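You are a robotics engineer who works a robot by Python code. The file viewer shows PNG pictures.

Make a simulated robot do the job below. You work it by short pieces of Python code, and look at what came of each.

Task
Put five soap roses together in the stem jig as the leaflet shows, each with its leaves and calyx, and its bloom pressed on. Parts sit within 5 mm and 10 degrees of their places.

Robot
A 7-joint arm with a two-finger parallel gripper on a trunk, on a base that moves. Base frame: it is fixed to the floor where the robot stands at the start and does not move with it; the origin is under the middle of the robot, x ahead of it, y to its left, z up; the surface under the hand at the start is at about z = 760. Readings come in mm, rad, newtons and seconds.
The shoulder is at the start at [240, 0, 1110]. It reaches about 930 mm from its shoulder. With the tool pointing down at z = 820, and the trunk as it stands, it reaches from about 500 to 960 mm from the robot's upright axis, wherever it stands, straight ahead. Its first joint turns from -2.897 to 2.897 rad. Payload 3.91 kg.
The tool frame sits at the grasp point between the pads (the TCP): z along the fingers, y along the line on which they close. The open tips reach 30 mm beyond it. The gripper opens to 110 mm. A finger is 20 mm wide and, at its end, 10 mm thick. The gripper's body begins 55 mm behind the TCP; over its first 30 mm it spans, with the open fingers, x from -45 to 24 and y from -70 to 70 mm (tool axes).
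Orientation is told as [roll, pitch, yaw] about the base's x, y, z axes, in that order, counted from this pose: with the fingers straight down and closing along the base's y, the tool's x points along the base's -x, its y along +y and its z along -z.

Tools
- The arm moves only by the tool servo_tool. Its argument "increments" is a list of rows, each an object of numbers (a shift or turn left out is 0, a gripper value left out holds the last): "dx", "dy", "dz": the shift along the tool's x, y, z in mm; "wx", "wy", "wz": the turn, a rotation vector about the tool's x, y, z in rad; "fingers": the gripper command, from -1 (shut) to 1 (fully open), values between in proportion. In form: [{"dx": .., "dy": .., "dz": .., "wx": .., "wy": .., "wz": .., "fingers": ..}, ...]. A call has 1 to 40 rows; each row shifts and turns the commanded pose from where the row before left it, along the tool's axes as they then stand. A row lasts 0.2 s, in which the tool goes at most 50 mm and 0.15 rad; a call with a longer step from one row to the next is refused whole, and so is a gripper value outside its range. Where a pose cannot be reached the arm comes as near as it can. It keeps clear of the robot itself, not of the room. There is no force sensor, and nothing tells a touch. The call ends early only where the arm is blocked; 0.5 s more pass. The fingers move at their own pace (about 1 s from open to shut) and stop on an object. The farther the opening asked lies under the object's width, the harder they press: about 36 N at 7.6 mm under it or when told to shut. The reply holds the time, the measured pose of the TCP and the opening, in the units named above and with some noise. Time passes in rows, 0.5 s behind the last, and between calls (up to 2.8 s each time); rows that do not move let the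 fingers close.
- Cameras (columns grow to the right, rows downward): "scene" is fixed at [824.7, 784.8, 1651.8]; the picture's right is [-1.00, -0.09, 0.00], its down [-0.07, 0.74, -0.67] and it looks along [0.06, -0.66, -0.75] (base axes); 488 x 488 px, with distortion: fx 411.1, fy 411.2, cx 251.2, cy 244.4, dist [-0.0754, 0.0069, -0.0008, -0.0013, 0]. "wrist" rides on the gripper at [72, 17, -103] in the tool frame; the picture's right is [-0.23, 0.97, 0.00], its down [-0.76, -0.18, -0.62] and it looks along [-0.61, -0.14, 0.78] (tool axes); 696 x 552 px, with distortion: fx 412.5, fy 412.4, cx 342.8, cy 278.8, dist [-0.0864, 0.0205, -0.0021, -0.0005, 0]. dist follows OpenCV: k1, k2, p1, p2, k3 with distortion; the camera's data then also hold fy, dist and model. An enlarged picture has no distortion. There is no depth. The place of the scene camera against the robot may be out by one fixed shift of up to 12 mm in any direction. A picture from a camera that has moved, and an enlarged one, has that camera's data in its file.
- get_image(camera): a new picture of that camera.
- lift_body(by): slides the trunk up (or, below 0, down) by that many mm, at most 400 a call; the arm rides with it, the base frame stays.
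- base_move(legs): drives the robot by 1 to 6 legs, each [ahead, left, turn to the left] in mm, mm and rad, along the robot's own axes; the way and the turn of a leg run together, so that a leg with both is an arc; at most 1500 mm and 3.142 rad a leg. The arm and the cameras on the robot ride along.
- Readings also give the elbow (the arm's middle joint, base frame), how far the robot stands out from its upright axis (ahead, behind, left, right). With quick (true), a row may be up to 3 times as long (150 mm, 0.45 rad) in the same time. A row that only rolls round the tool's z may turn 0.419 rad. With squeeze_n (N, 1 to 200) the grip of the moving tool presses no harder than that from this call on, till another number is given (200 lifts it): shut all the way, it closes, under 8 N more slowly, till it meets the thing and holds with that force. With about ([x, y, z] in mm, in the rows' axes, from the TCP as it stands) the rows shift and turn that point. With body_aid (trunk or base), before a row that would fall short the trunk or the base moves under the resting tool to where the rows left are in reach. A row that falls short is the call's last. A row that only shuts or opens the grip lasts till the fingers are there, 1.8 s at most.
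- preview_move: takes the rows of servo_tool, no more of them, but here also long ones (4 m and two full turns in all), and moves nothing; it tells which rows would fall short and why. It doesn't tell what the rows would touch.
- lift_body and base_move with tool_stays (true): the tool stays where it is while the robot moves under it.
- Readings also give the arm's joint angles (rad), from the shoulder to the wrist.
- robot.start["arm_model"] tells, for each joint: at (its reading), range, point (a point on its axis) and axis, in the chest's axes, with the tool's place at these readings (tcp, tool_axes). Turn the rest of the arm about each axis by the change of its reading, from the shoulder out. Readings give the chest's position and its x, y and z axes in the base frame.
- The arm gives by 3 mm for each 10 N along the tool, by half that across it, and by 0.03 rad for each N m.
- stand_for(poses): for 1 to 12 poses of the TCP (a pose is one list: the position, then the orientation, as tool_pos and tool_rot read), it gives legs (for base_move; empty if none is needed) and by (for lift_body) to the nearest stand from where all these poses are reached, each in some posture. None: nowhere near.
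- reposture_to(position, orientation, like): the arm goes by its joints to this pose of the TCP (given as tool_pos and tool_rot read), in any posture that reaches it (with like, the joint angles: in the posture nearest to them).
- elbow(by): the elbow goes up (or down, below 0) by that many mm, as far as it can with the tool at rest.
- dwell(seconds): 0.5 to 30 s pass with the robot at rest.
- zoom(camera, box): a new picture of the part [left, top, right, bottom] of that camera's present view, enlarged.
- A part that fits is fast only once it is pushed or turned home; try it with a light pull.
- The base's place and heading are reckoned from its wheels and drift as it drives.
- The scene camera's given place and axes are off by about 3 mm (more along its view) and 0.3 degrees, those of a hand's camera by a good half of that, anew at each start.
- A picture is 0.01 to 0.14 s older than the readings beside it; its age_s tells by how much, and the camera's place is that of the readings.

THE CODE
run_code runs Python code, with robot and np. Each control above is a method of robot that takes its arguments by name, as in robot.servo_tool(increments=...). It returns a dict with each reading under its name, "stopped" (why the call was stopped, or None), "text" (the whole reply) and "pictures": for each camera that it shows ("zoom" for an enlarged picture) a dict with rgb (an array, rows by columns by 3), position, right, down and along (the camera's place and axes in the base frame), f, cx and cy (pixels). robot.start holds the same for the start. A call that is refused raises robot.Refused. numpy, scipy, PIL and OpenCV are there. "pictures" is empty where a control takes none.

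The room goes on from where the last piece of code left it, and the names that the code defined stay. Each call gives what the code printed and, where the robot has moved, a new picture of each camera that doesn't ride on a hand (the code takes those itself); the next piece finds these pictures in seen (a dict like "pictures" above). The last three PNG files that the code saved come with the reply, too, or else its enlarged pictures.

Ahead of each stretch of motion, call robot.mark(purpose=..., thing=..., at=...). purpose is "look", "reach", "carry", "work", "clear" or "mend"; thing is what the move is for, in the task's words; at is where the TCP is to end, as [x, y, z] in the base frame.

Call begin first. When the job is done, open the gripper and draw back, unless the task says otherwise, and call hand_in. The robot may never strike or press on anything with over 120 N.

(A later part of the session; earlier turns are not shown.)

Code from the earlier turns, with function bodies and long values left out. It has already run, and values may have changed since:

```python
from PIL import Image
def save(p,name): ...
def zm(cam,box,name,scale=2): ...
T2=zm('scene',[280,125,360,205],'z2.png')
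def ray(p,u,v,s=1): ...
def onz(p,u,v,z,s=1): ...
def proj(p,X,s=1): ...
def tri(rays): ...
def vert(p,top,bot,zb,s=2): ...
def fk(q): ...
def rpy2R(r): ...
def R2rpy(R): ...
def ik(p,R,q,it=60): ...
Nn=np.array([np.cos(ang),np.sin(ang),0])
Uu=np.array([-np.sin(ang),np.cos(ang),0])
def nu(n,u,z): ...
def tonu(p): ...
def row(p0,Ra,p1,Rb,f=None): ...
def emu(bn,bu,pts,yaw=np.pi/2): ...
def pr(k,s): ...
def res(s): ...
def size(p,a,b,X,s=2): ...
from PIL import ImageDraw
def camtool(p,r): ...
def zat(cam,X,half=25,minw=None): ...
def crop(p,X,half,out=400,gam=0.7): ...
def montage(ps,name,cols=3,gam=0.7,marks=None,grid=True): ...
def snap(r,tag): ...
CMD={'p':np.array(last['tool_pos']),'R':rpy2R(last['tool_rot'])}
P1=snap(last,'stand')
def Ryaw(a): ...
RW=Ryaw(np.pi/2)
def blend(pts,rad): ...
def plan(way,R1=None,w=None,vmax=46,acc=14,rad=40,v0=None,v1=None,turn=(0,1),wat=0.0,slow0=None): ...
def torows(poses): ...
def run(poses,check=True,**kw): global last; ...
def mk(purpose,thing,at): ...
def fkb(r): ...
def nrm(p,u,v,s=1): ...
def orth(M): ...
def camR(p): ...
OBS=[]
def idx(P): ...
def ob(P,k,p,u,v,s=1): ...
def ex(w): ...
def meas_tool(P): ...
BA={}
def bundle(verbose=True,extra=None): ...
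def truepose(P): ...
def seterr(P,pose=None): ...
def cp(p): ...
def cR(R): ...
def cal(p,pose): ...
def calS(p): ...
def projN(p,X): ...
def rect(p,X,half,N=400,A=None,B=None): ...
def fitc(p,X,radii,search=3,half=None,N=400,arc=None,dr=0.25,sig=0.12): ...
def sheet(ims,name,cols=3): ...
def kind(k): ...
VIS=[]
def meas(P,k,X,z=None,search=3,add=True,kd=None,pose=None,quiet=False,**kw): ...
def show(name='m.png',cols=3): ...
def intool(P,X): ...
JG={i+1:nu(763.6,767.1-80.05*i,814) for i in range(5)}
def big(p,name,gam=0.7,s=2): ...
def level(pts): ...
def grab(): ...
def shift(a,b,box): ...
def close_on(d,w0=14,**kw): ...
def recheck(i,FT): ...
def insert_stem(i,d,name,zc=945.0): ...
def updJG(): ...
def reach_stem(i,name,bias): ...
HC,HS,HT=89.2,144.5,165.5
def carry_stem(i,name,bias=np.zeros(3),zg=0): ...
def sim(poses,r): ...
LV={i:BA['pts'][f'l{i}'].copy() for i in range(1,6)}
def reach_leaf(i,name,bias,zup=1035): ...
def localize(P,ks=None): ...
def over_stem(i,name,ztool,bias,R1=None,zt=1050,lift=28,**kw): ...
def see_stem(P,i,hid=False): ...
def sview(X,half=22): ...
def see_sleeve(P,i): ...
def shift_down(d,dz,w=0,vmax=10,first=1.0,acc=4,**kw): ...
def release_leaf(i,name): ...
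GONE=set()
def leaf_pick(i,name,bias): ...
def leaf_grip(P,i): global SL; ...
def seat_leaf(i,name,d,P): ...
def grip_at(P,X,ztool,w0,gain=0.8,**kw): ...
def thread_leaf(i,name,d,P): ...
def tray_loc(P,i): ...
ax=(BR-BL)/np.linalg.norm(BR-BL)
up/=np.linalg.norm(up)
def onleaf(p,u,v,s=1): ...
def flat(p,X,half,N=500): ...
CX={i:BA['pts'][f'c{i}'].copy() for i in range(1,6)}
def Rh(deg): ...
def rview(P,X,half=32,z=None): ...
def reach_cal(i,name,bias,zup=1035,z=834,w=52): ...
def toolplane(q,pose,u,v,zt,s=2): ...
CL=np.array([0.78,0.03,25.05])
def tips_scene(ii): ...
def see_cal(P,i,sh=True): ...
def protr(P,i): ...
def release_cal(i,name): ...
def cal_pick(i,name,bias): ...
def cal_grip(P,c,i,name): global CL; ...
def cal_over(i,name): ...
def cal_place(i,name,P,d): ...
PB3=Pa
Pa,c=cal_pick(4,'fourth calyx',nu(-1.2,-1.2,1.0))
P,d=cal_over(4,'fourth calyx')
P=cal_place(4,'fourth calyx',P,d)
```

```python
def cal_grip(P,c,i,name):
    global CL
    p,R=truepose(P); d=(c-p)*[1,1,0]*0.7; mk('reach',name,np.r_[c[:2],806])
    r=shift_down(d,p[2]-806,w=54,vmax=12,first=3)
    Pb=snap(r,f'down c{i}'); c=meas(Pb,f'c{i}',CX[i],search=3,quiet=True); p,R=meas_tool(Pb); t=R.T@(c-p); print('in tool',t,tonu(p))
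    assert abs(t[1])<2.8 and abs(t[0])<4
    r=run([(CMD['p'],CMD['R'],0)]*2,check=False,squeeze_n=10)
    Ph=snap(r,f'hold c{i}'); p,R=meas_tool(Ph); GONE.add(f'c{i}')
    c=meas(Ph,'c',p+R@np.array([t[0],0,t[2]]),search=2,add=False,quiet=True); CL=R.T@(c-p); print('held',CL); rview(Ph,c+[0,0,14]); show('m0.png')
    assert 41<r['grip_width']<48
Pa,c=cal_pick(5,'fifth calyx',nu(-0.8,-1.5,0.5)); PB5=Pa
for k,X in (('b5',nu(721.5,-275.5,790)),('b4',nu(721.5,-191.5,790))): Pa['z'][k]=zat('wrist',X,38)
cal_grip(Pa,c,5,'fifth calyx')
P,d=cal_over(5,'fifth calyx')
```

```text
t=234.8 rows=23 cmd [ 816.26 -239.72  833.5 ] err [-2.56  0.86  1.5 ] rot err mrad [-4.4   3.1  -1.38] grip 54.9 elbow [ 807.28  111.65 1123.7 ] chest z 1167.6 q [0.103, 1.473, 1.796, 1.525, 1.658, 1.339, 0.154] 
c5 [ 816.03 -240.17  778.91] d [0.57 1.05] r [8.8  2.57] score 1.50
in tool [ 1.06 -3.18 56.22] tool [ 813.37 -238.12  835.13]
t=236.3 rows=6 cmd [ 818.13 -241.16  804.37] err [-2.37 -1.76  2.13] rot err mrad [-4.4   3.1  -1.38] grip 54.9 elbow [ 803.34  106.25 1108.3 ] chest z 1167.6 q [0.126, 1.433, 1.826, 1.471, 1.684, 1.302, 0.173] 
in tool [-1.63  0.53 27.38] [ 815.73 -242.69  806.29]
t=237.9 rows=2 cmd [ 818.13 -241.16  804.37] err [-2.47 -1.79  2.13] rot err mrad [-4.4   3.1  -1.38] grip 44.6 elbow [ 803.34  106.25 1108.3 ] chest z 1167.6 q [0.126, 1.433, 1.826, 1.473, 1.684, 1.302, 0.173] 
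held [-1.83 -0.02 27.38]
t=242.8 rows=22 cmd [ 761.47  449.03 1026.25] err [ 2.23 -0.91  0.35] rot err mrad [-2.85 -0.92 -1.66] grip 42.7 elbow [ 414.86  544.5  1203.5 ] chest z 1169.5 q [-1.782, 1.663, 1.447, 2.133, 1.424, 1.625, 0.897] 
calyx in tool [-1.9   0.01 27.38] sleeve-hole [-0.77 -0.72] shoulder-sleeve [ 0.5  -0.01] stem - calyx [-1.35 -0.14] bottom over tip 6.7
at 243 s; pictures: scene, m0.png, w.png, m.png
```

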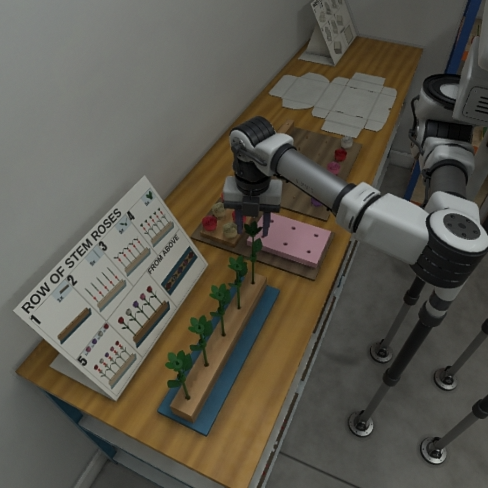

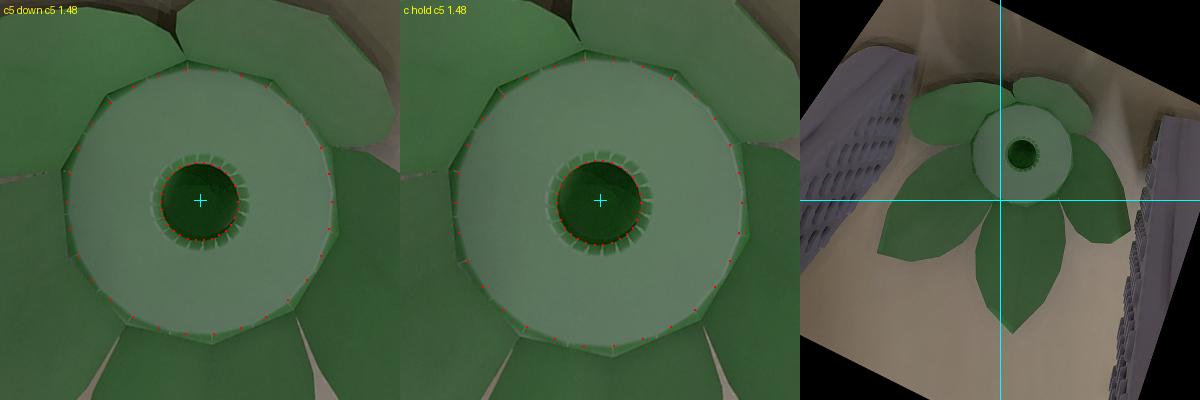

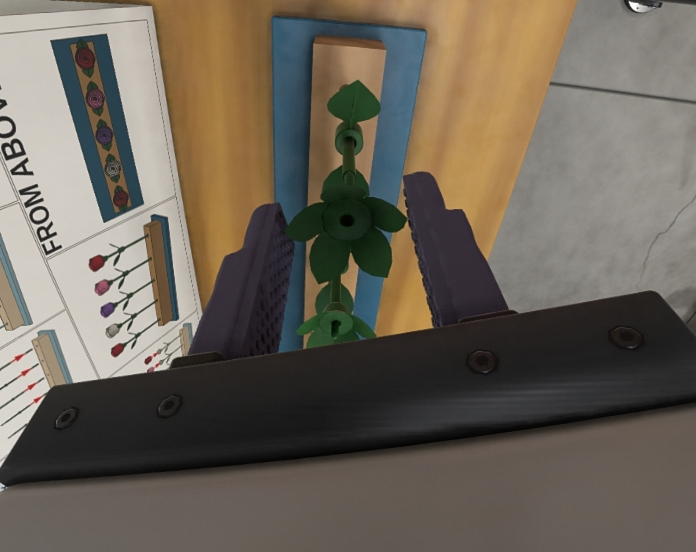

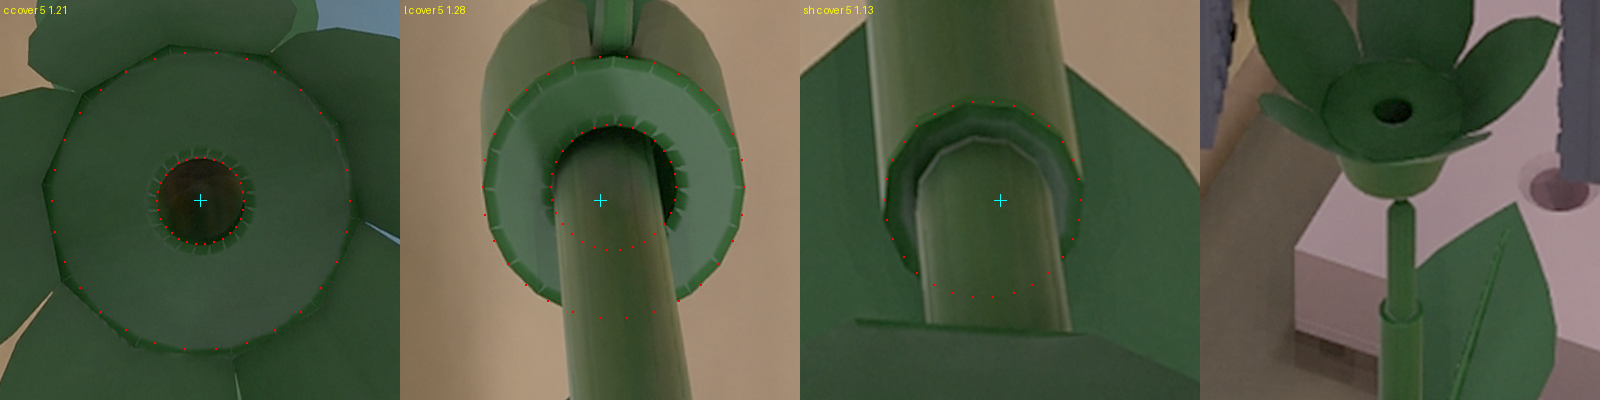

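```python
CL=np.array([-1.9,0.01,27.38]); R1=Rh(6)
T=CMD['p']+CMD['R']@(CL*[1,1,0])-R1@(CL*[1,1,0])+0.7*d-[0,0,2.5]; mk('carry','fifth calyx',T)
r=run([((CMD['p']+T)/2,Rh(12),0),(T,R1,0)],check=False); P=snap(r,'c over 5 b'); d=see_cal(P,5)
```

```text
t=243.6 rows=2 cmd [ 760.14  448.85 1023.75] err [ 0.23 -1.47 -1.75] rot err mrad [-2.78 -2.29 -6.22] grip 42.7 elbow [ 414.12  540.54 1198.4 ] chest z 1169.5 q [-1.787, 1.649, 1.445, 2.142, 1.435, 1.632, 1.107] 
calyx in tool [-1.89 -0.   27.38] sleeve-hole [-1.04 -0.57] shoulder-sleeve [ 0.47 -0.09] stem - calyx [0.28 0.49] bottom over tip 2.5
at 244 s; pictures: scene, m.png
```

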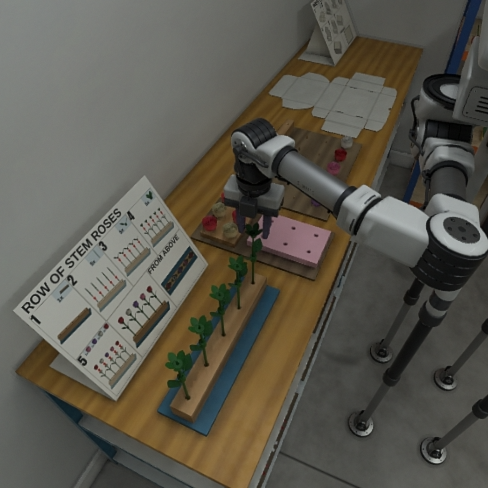

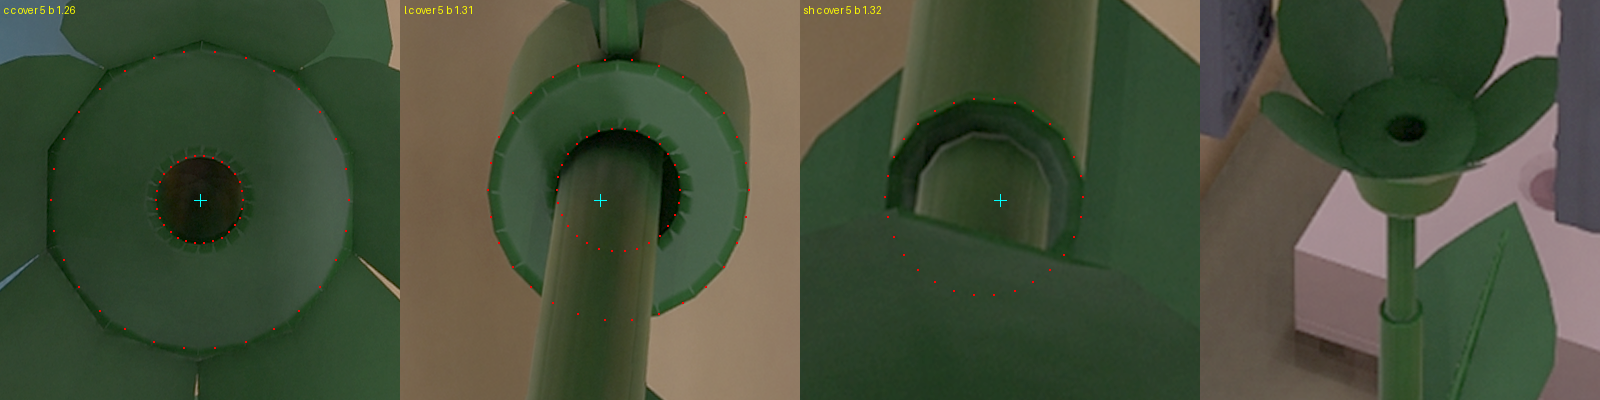

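```python
P=cal_place(5,'fifth calyx',P,d); save(P['w'],'w.png')
```

```text
t=244.5 rows=3 cmd [ 760.25  449.05 1011.26] err [-0.38 -0.57  0.24] rot err mrad [-1.99 -0.21 -1.22] grip 42.7 elbow [ 411.85  540.38 1197.7 ] chest z 1169.5 q [-1.791, 1.635, 1.473, 2.147, 1.463, 1.616, 1.107] 
slip 0.03 bottom over tip -8.9
t=245.5 rows=4 cmd [760.25 449.05 996.14] err [ 0.47 -0.27  2.36] rot err mrad [-1.68 -3.19 -1.22] grip 43.1 elbow [ 409.56  545.4  1185.7 ] chest z 1169.7 q [-1.794, 1.62, 1.499, 2.154, 1.491, 1.599, 1.105] 
tip stands out about 10.9
t=246.3 rows=2 cmd [760.25 449.05 998.64] err [-0.18 -1.14  0.46] rot err mrad [-1.68 -3.19 -1.22] grip 58.0 elbow [ 409.56  545.4  1185.7 ] chest z 1169.0 q [-1.794, 1.621, 1.499, 2.15, 1.491, 1.599, 1.107] 
calyx-hole [ 0.55 -0.73]
at 247 s; pictures: scene, m0.png, w.png
```

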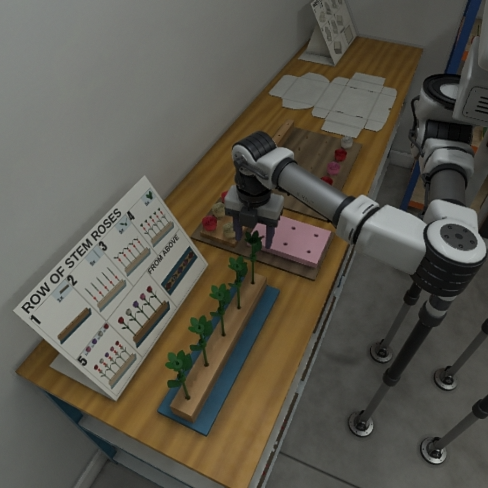

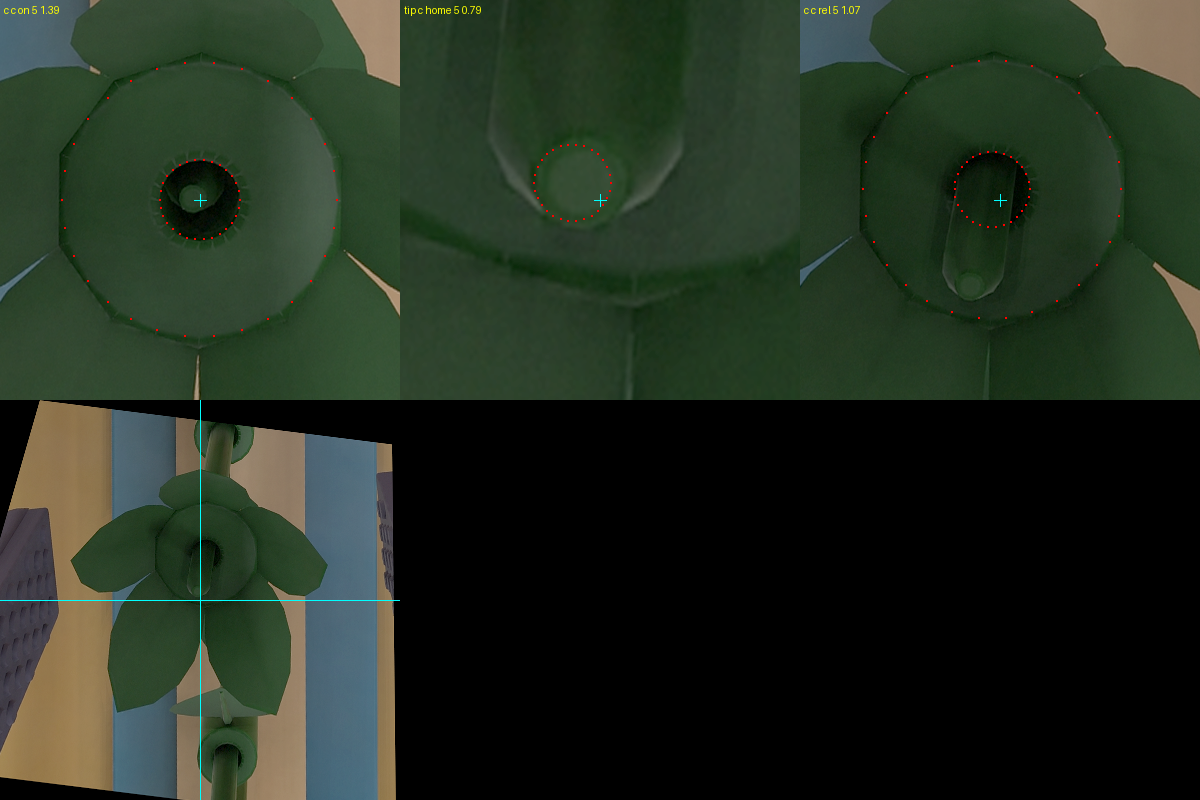

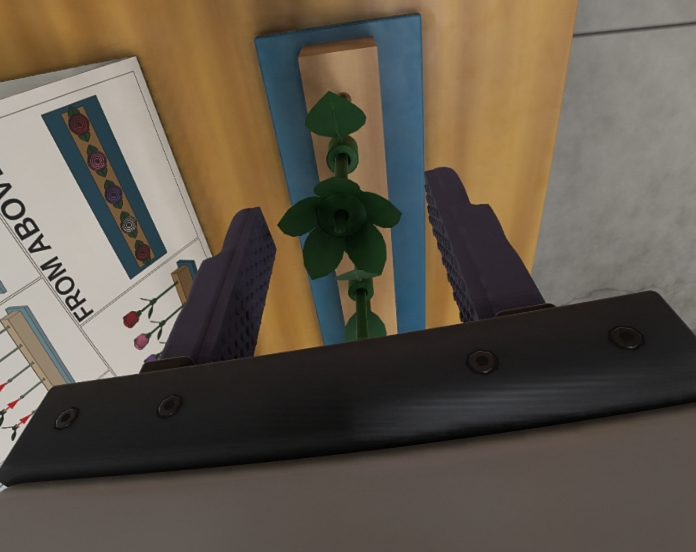

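```python
BG={i+1:nu(721.5+0.25*i,60.2-84.04*i,769) for i in range(5)}
def pz(q,X,half=28,N=500,gam=0.6):
    im=Image.fromarray((255*(rect(q,X,half,N)/255.)**gam).astype(np.uint8)); dr=ImageDraw.Draw(im); dr.line([N/2,0,N/2,N],fill='cyan'); dr.line([0,N/2,N,N/2],fill='cyan'); return im
VW=[(cal(P1['z']['b3'],truepose(P1)),3),(cal(P1['z']['b4'],truepose(P1)),4),(cal(PB3['z']['b3'],truepose(PB3)),3),(cal(PB5['z']['b5'],truepose(PB5)),5),(calS(T2),3)]
ims=[pz(q,BG[i]+[0,0,34]) for q,i in VW]
q=cal(P['w'],truepose(P)); X=onleaf(q,97,159); z=cal(zat('wrist',X),truepose(P))
im=rect(z,X,14,500,-up,-ax); ims.append(Image.fromarray((255*(im/255.)**0.7).astype(np.uint8)))
sheet(ims,'z1.png')
```

```text
at 247 s; pictures: z1.png
```

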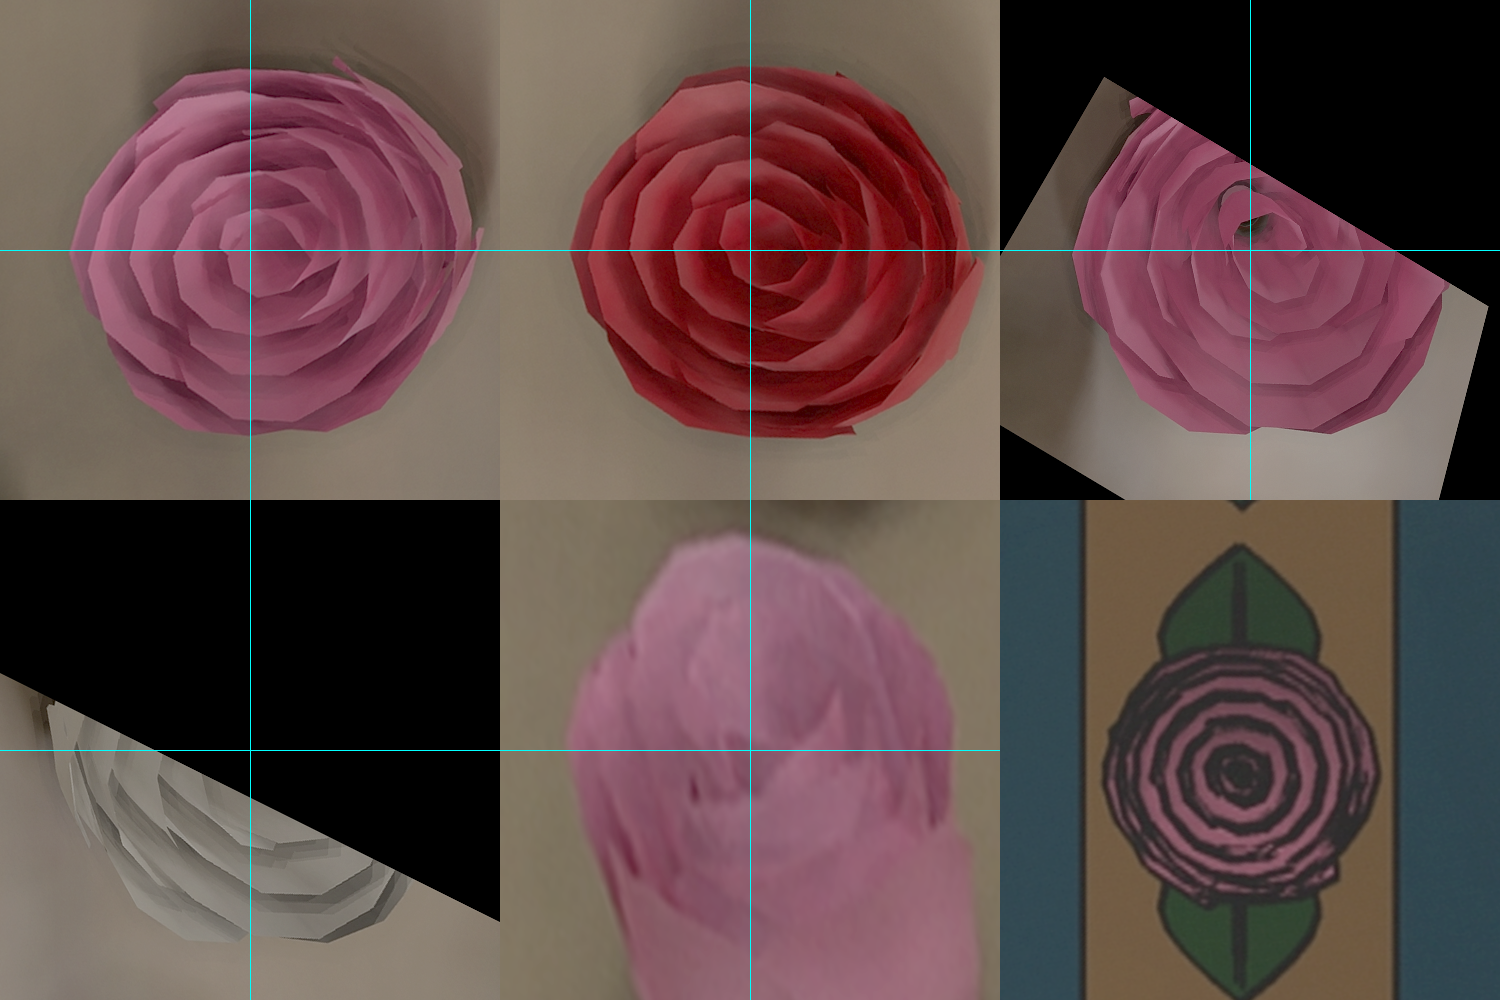

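```python
BG={i+1:nu(719.3+0.25*i,60.2-84.04*i,769) for i in range(5)}
print(tonu(BA['pts']['peg4top']),tonu(BA['pts']['peg5top']))
PG={i+1:nu(794.9+0.25*i,60.42-84.04*i,776.3) for i in range(5)}
def reach_bloom(b,name,bias,zup=1045,z=850,w=62):
    T=np.r_[BG[b][:2],z]-bias; p=CMD['p']; mk('reach',name,T)
    way=[np.r_[p[:2],zup]]
    if tonu(p)[1]>470: way.append(nu(768,400,zup))
    way+=[nu(765,max(190,0),zup-60)] if b==1 else []
    way+=[np.r_[T[:2],905],T]
    L=sum(np.linalg.norm(a-b_) for a,b_ in zip([p]+way[:-1],way))
    r=run(plan(way,RW,w=w,rad=[min(20,zup-p[2]-5)]+[60]*(len(way)-3)+[40],acc=11,v1=3,turn=((zup-p[2]+10)/L,0.85)))
    P=snap(r,f'at b{b}'); print('tool',tonu(meas_tool(P)[0])); return P
Pa=reach_bloom(2,'red bloom',nu(-1.0,-0.5,1.0)); save(Pa['w'],'w.png')
z=zat('wrist',BG[2]+[0,0,25],36); Pa['z']['b']=z
ims=[pz(cal(z,truepose(Pa)),BG[2]+[0,0,34])]
for k in (2,3):
    z=zat('wrist',PG[k]); Pa['z'][f'p{k}']=z; ims.append(pz(cal(z,truepose(Pa)),PG[k],8))
sheet(ims,'z1.png'); MT=tips_scene([1,2,3,4,5])
```

```text
[ 795.75 -191.75  776.27] [ 796.06 -275.86  775.97]
t=250.7 rows=16 cmd [720.55 -23.34 849.  ] err [-1.16  0.35  0.9 ] rot err mrad [-1.  -0.   0.5] grip 61.9 elbow [ 780.56  324.14 1119.9 ] chest z 1170.8 q [-0.501, 1.459, 1.883, 2.311, 1.866, 1.417, -0.281] 
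tool [718.81 -23.2  850.5 ]
at 251 s; pictures: scene, w.png, z1.png, t.png
```

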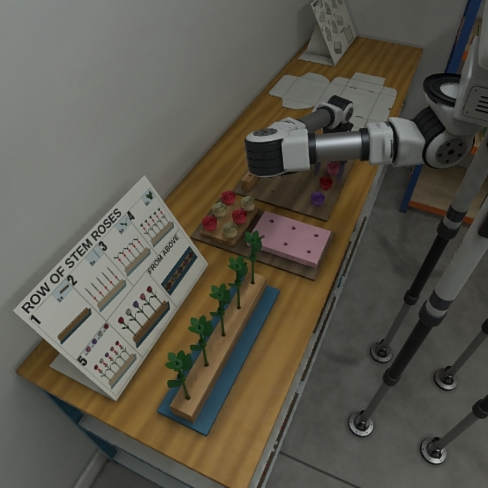

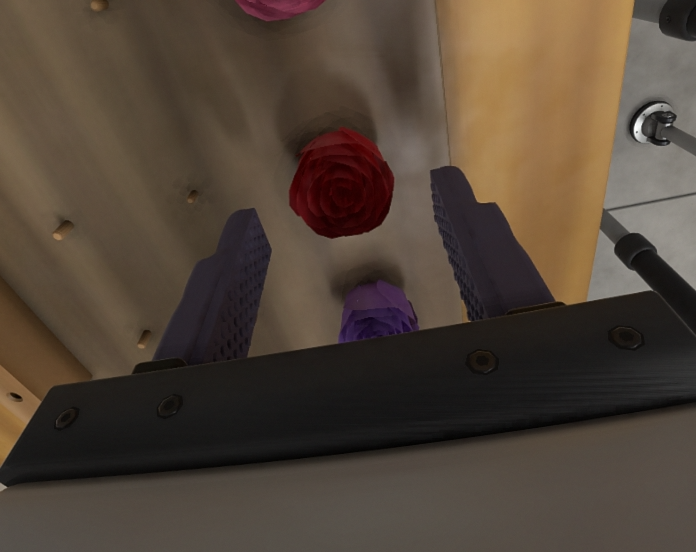

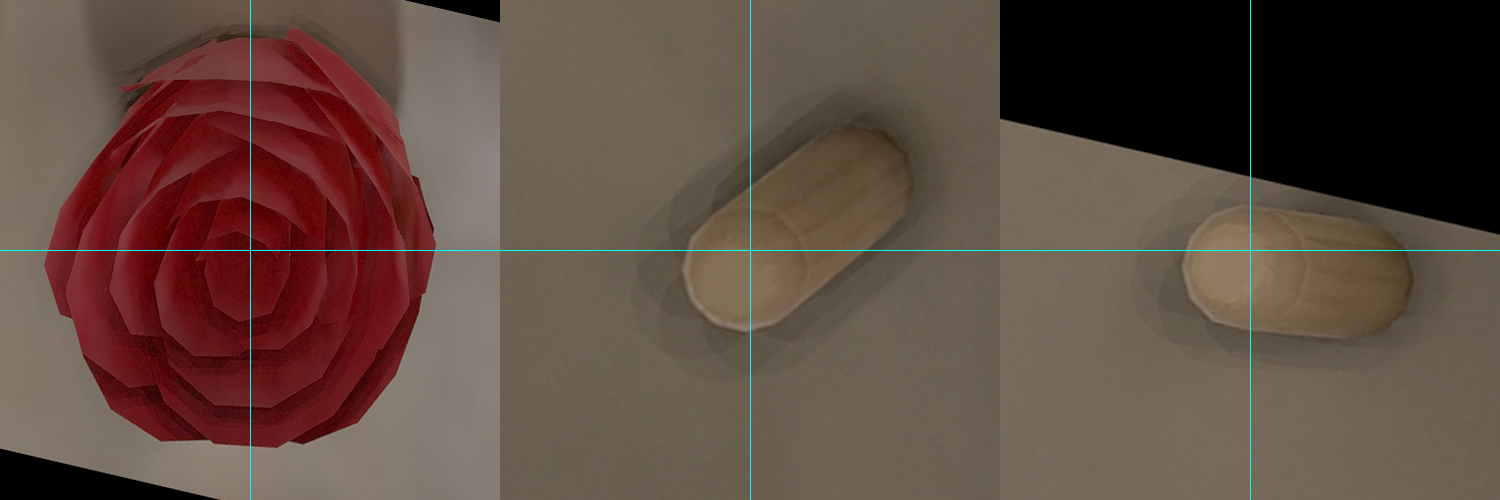

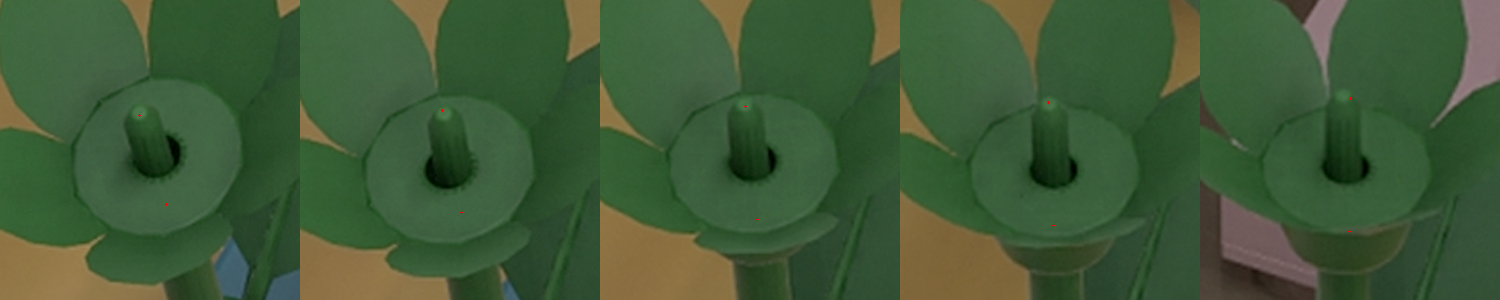

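```python
ZT=768.87
def peg(P,X,r=2.0,search=2.0):
    p,R=truepose(P); cam=p+R@BA['c']; X=np.r_[X[:2],ZT]; v=cam-X; a=np.degrees(np.arctan2(v@Uu,-(v@Nn)))
    return meas(P,'peg',X,search=search,add=False,quiet=True,kd=dict(radii=[r],arc=(int(a-80),int(a+80)),dr=0.12,sig=0.06))
g2=peg(Pa,PG[2]); g3=peg(Pa,PG[3]); gl=peg(Pa,LV[2],2.9); print(tonu(g2),tonu(g3),tonu(gl),tonu(LV[2]))
DB=nu(-75.2,-0.23,0)
def bloom_down(P,b,name,g):
    p,R=truepose(P); X=g+DB; print('bloom in tool',R.T@(X-p)); mk('reach',name,np.r_[X[:2],817])
    r=shift_down((X-p)*[1,1,0]*0.7,p[2]-817,w=62,vmax=12,first=3)
    P=snap(r,f'down b{b}'); g=peg(P,PG[b],search=2.5); p,R=truepose(P); X=g+DB; print('bloom in tool',R.T@(X-p),tonu(p)); return P,X
Pb,X=bloom_down(Pa,2,'red bloom',g2); save(Pb['w'],'w.png')
z=zat('wrist',X+[0,0,25],36); Pb['z']['b']=z; VIS.append(pz(cal(z,truepose(Pb)),X+[0,0,34],N=400)); show(cols=5)
```

```text
[795.46 -22.86 768.87] [ 795.77 -107.13  768.87] [870.83 -22.62 768.87] [869.83 -23.25 782.87]
bloom in tool [-0.3  -1.54 81.63]
t=252.3 rows=6 cmd [721.57 -23.26 815.5 ] err [-3.45  0.25  0.2 ] rot err mrad [-3.  -0.   0.5] grip 61.9 elbow [ 784.16  324.44 1104.3 ] chest z 1170.8 q [-0.492, 1.421, 1.962, 2.271, 1.944, 1.375, -0.278] 
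bloom in tool [-0.3  -1.58 47.59] [718.25 -23.69 816.46]
at 252 s; pictures: scene, w.png, m.png
```

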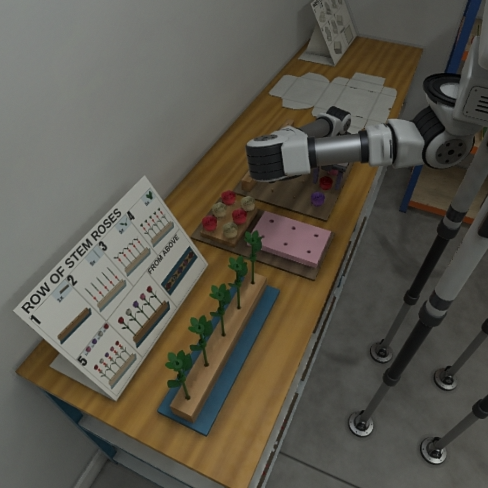

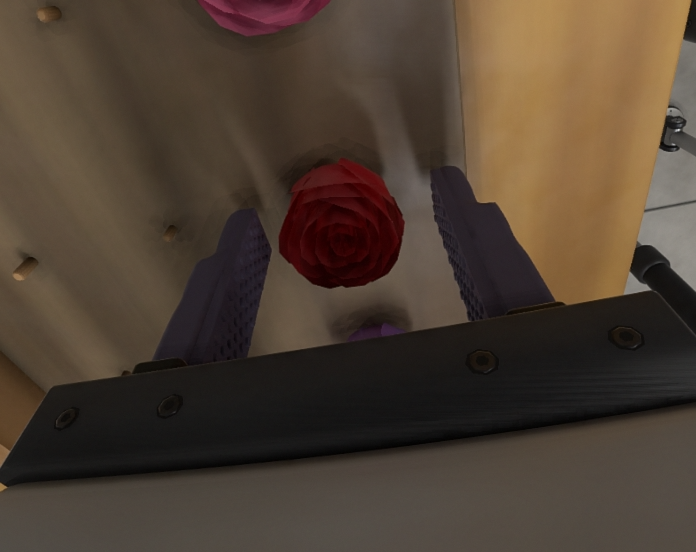

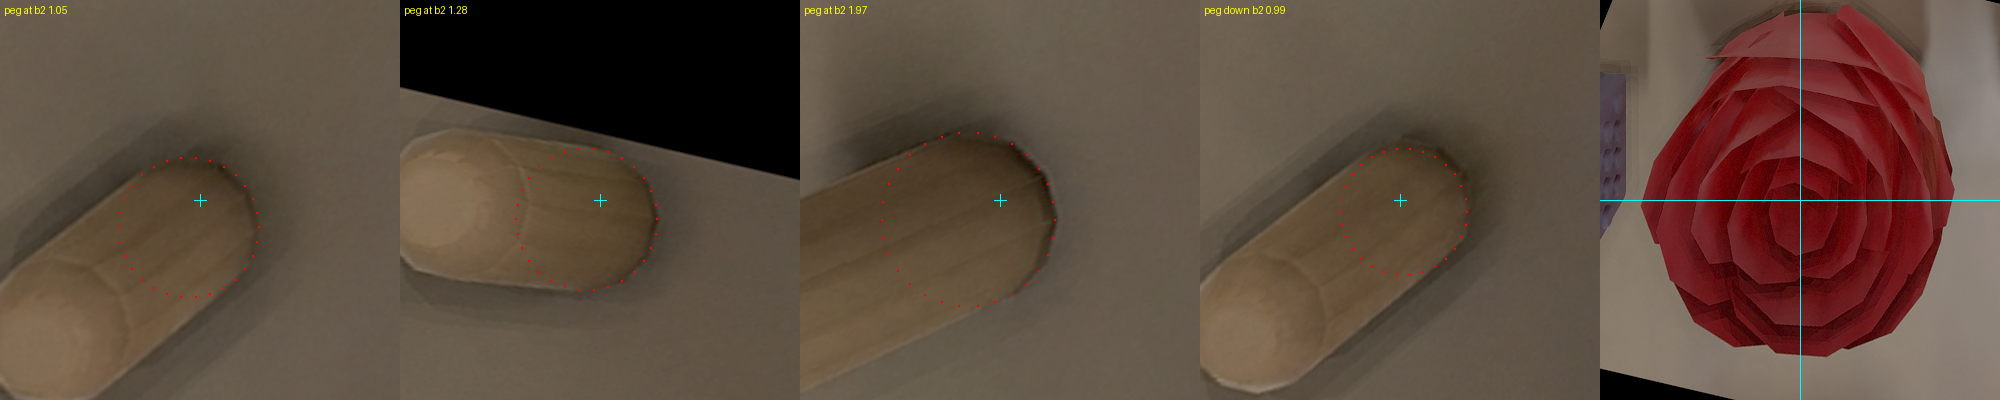

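```python
def inhand(): return robot.zoom(camera='wrist',box=[255,150,435,293])['pictures']['zoom']
def bloom_grip(P,X,b):
    global BLM,G0
    p,R=truepose(P); d=(X-p)*[1,1,0]*0.7; T=CMD['p']+d
    poses=[(T,CMD['R'],54)]*2 if np.linalg.norm(d)>0.5 else []
    r=run(poses+[(T if poses else CMD['p'],CMD['R'],0)]*2,check=False,squeeze_n=20)
    Ph=snap(r,f'hold b{b}'); g=peg(Ph,PG[b],search=2.5); p,R=truepose(Ph); X=g+DB; BLM=R.T@(X-p); print('bloom foot in tool',BLM,tonu(p))
    G0=inhand(); Ph['z']['b']=G0; VIS.append(pz(cal(G0,truepose(Ph)),p+R@(BLM*[1,0,1])+[0,0,34],N=400)); show('m0.png'); return Ph
Ph=bloom_grip(Pb,X,2); big(G0,'z1.png',0.6); PH2=Ph
```

```text
t=253.9 rows=4 cmd [722.68 -23.13 815.5 ] err [-3.   -0.71  0.  ] rot err mrad [-3.  -0.   0.5] grip 42.6 elbow [ 784.31  327.04 1102.1 ] chest z 1170.8 q [-0.492, 1.421, 1.962, 2.267, 1.943, 1.374, -0.272] 
bloom foot in tool [-0.32 -0.27 47.49] [719.6  -23.8  816.36]
at 254 s; pictures: scene, m0.png, z1.png
```

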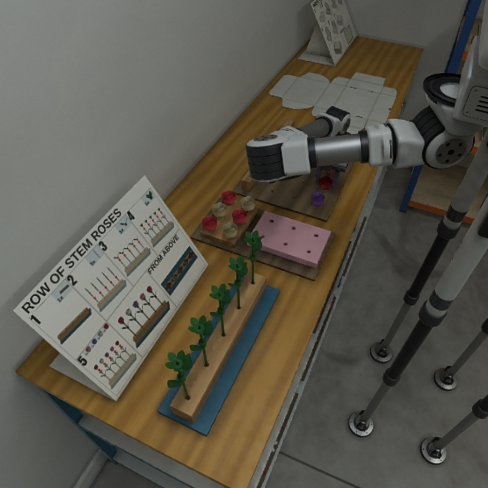

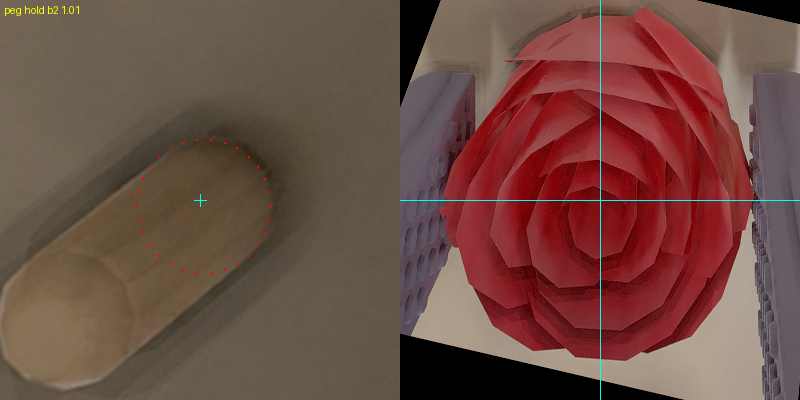

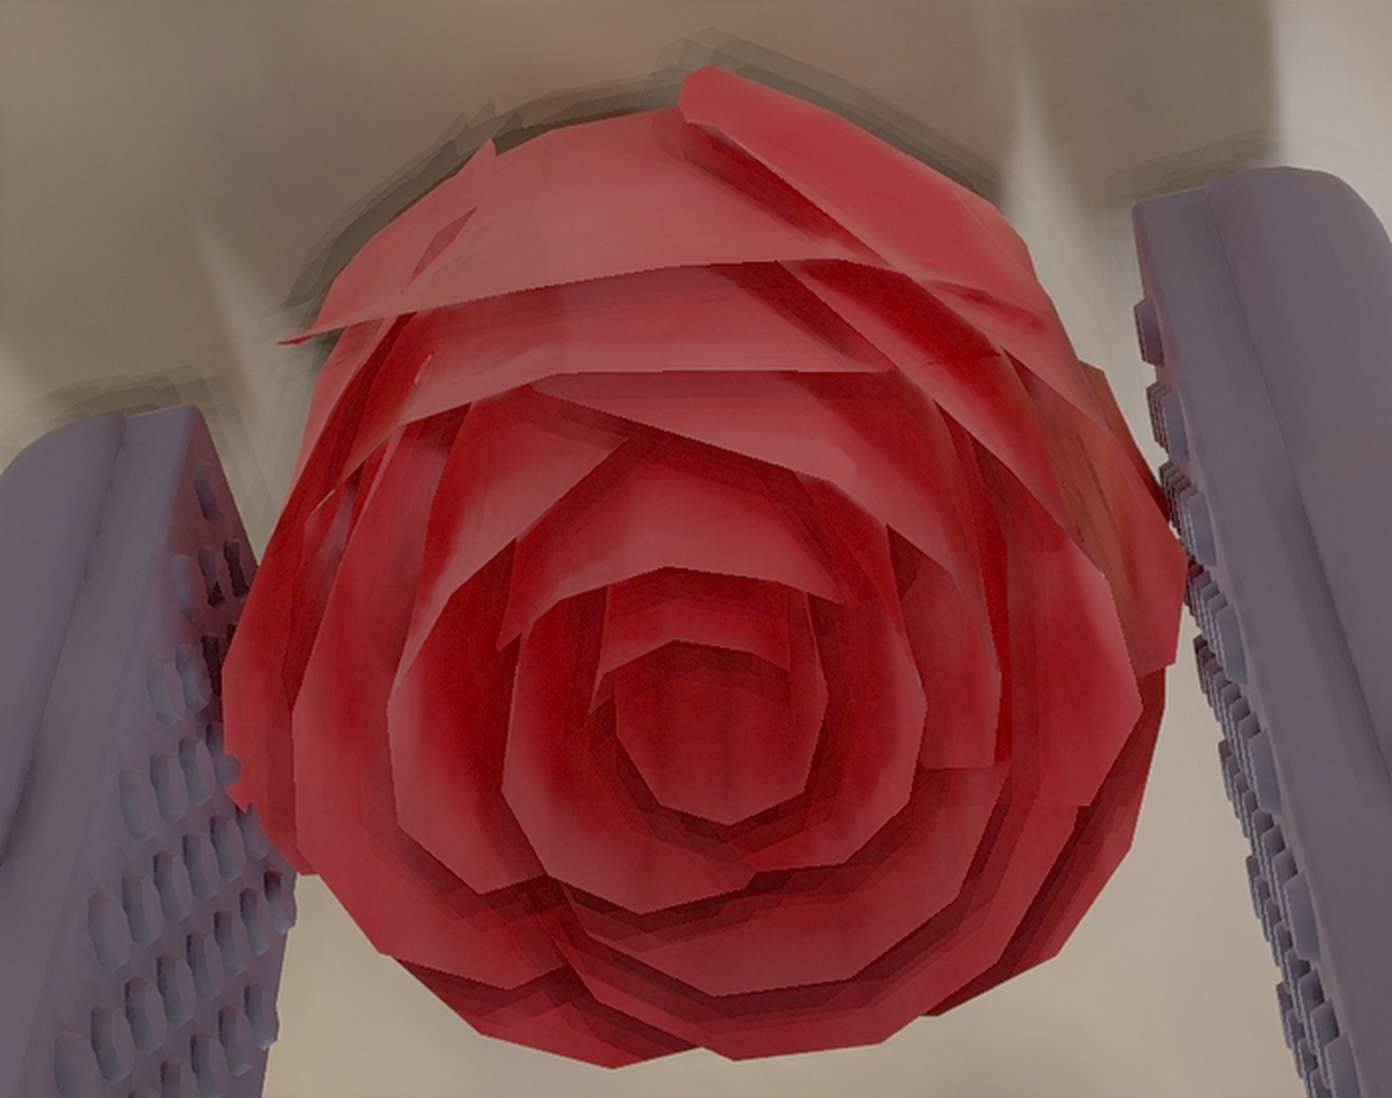

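```python
BLM[1]=0
LEAN={1:nu(0.05,-0.2,0),2:nu(-0.25,0.4,0),3:nu(0.1,0,0),4:nu(-0.1,0.2,0),5:nu(0.8,0,0)}
OFFS={1:nu(-0.19,0.16,0),2:nu(0.12,-0.72,0),3:nu(-0.17,0.25,0),4:nu(0.44,0.15,0),5:nu(0.48,-0.05,0)}
def slip():
    g=inhand(); return shift(G0,g,(230,230,480,470))*146/g['f']
def see_bloom(P,i):
    p,R=truepose(P); b=p+R@BLM
    j=meas(P,f'j{i}',JG[i],search=3,arc=(150,390),quiet=True)
    l=meas(P,'l',j+[0,0,HC+14],search=2.5,add=False,radii=[7.42,3.55],dr=0.1,arc=(150,390),quiet=True)
    sview(JG[i]+[0,0,HT+8],34); show(cols=4)
    d1=(j+LEAN[i]-b)*[1,1,0]; d2=(l+OFFS[i]-b)*[1,1,0]
    print('slip',slip(),'stem - bloom by hole',tonu(d1)[:2],'by sleeve',tonu(d2)[:2],'foot over tip %.1f'%(b[2]-JG[i][2]-HT)); return (d1+d2)/2
def bloom_over(i,name):
    r=over_stem(i,name,JG[i][2]+HT+BLM[2]+6,nu(0.0,-0.8,0)+RW@(BLM*[1,1,0]),RW,zt=1060)
    P=snap(r,f'b over {i}'); save(P['w'],'w.png'); return P,see_bloom(P,i)
P,d=bloom_over(1,'red bloom')
```

```text
t=259.2 rows=25 cmd [ 760.26  769.95 1036.37] err [-1.58  1.32 -0.37] rot err mrad [-3.  -0.   0.5] grip 42.6 elbow [ 479.16  543.89 1197.7 ] chest z 1167.0 q [-1.6, 1.648, 1.48, 1.011, 1.553, 1.691, 2.152] 
slip [0.05 0.03] stem - bloom by hole [ 1.87 -1.39] by sleeve [ 2.06 -1.53] foot over tip 5.5
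at 259 s; pictures: scene, w.png, m.png
```

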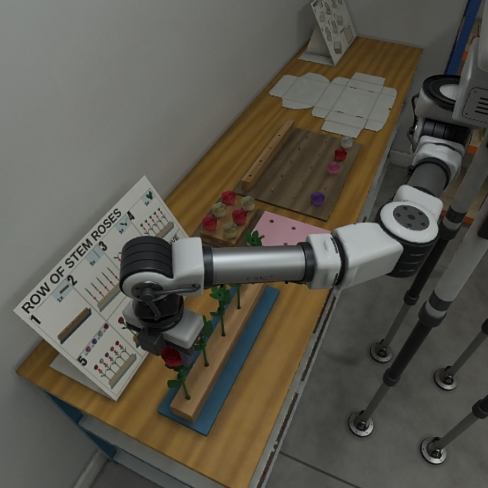

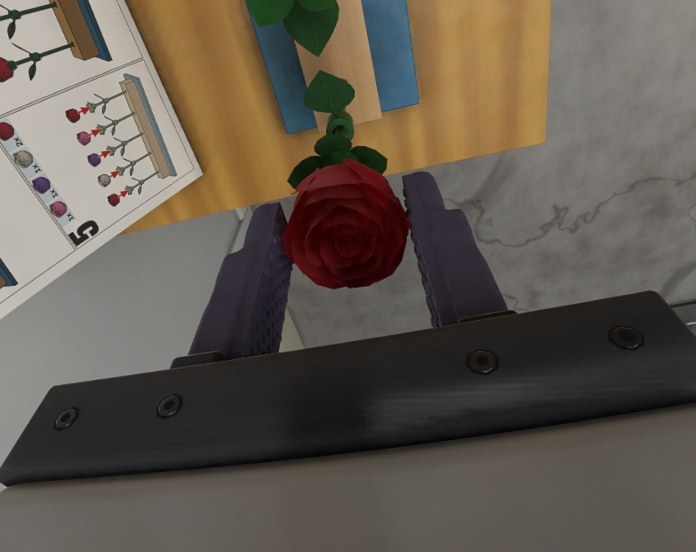

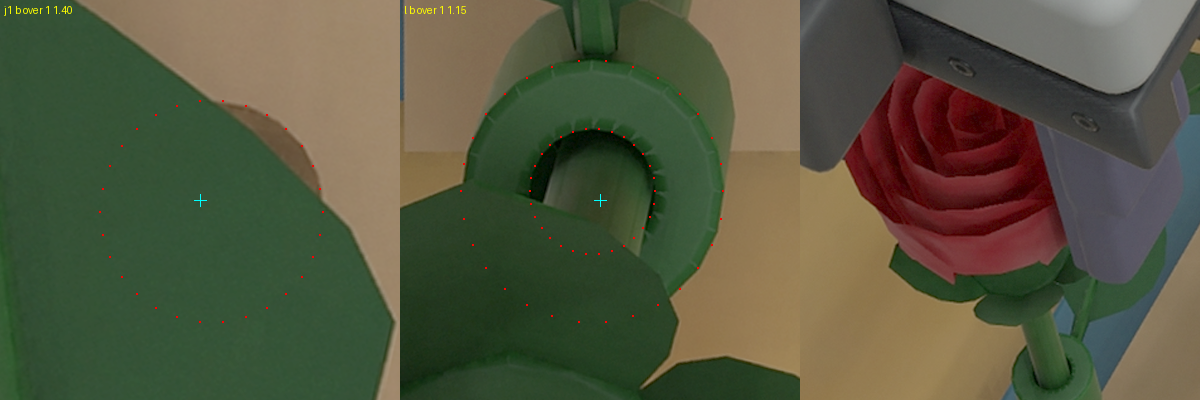

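```python
OBS[:]=[o for o in OBS if not(o[0]==idx(P) and o[1]=='j1')]
def see_bloom(P,i):
    p,R=truepose(P); b=p+R@BLM
    l=meas(P,'l',JG[i]+[0,0,HC+14],search=2.6,add=False,radii=[7.42,3.55],dr=0.1,arc=(170,380),quiet=True)
    sview(JG[i]+[0,0,HT+8],34); show(cols=4)
    d2=(l+OFFS[i]-b)*[1,1,0]
    print('slip',slip(),'sleeve-hole',tonu(l-JG[i])[:2],'stem - bloom',tonu(d2)[:2],'foot over tip %.1f'%(b[2]-JG[i][2]-HT)); return d2
def bloom_align(i,name,P,d,tol=0.75):
    for k in range(3):
        p,R=truepose(P); h=p[2]-BLM[2]-JG[i][2]-HT
        if np.linalg.norm(d)<tol: break
        T=CMD['p']+0.7*d-[0,0,max(0,h-3.5)]; mk('carry',name,T)
        r=run([(T,CMD['R'],0)],check=False); P=snap(r,f'b over {i} b'); d=see_bloom(P,i)
    return P,d
P,d=bloom_align(1,'red bloom',P,nu(2.06,-1.53,0))
```

```text
t=259.7 rows=1 cmd [ 761.71  768.88 1034.39] err [-0.46  0.53 -1.39] rot err mrad [-3.  -0.   0.5] grip 42.6 elbow [ 478.25  545.58 1195.8 ] chest z 1167.0 q [-1.599, 1.646, 1.48, 1.014, 1.553, 1.689, 2.147] 
slip [0.05 0.03] sleeve-hole [ 1.13 -0.19] stem - bloom [ 0.06 -0.4 ] foot over tip 3.8
at 260 s; pictures: scene, m.png
```

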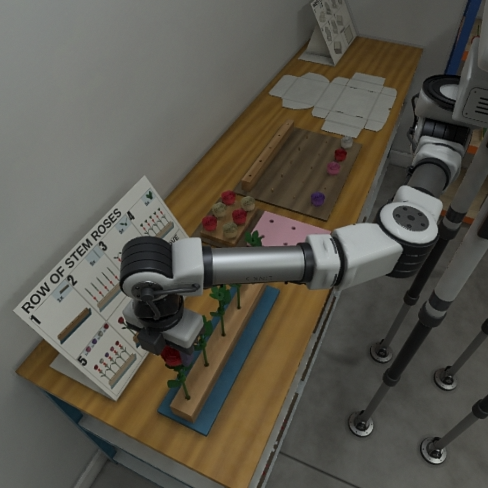

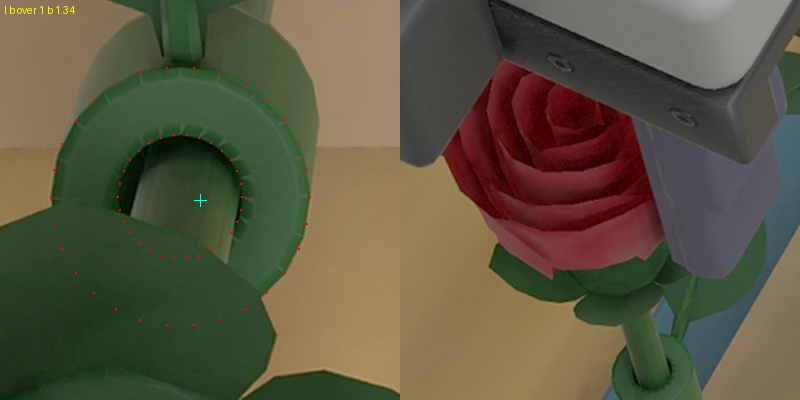

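```python
def depth(P,i):
    p,R=meas_tool(P); return JG[i][2]+HT-(p[2]-BLM[2])
mk('work','red bloom',CMD['p']-[0,0,11])
r=shift_down(0*d,11,vmax=4)
P=snap(r,'b on 1'); d=see_bloom(P,1); print('depth',depth(P,1))
```

```text
t=260.5 rows=3 cmd [ 761.71  768.88 1023.39] err [-1.42 -0.97  0.61] rot err mrad [-3.   1.   0.5] grip 42.6 elbow [ 478.37  545.84 1192.9 ] chest z 1167.0 q [-1.606, 1.63, 1.489, 1.031, 1.56, 1.674, 2.14] 
slip [0.05 0.03] sleeve-hole [ 0.48 -1.07] stem - bloom [0.7  0.87] foot over tip -6.2
depth 6.179406875307677
at 261 s; pictures: scene, m.png
```

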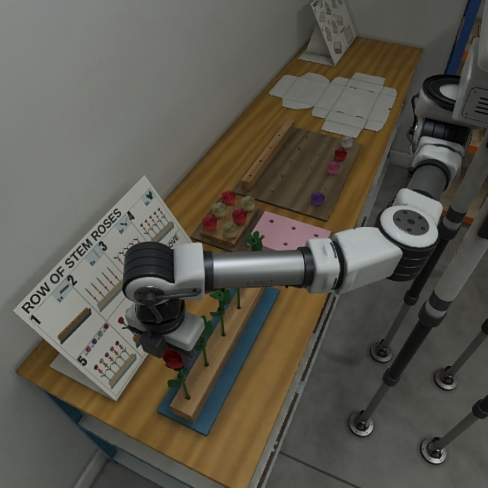

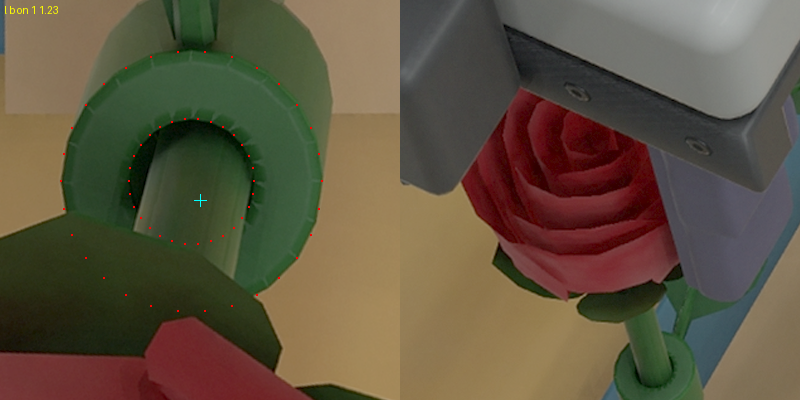

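```python
r=shift_down(0*d,9,vmax=4)
P=snap(r,'b press 1'); d=see_bloom(P,1); print('depth',depth(P,1),'lag',meas_tool(P)[0][2]-CMD['p'][2])
```

```text
t=261.3 rows=3 cmd [ 761.71  768.88 1014.39] err [-1.45 -1.2   4.61] rot err mrad [4.   1.01 3.5 ] grip 42.6 elbow [ 477.77  543.61 1190.8 ] chest z 1167.3 q [-1.607, 1.625, 1.494, 1.038, 1.566, 1.665, 2.133] 
slip [0.05 0.03] sleeve-hole [ 0.27 -0.59] stem - bloom [0.04 0.55] foot over tip -11.1
depth 11.143896375898976 lag 4.836494236231829
at 262 s; pictures: scene, m.png
```

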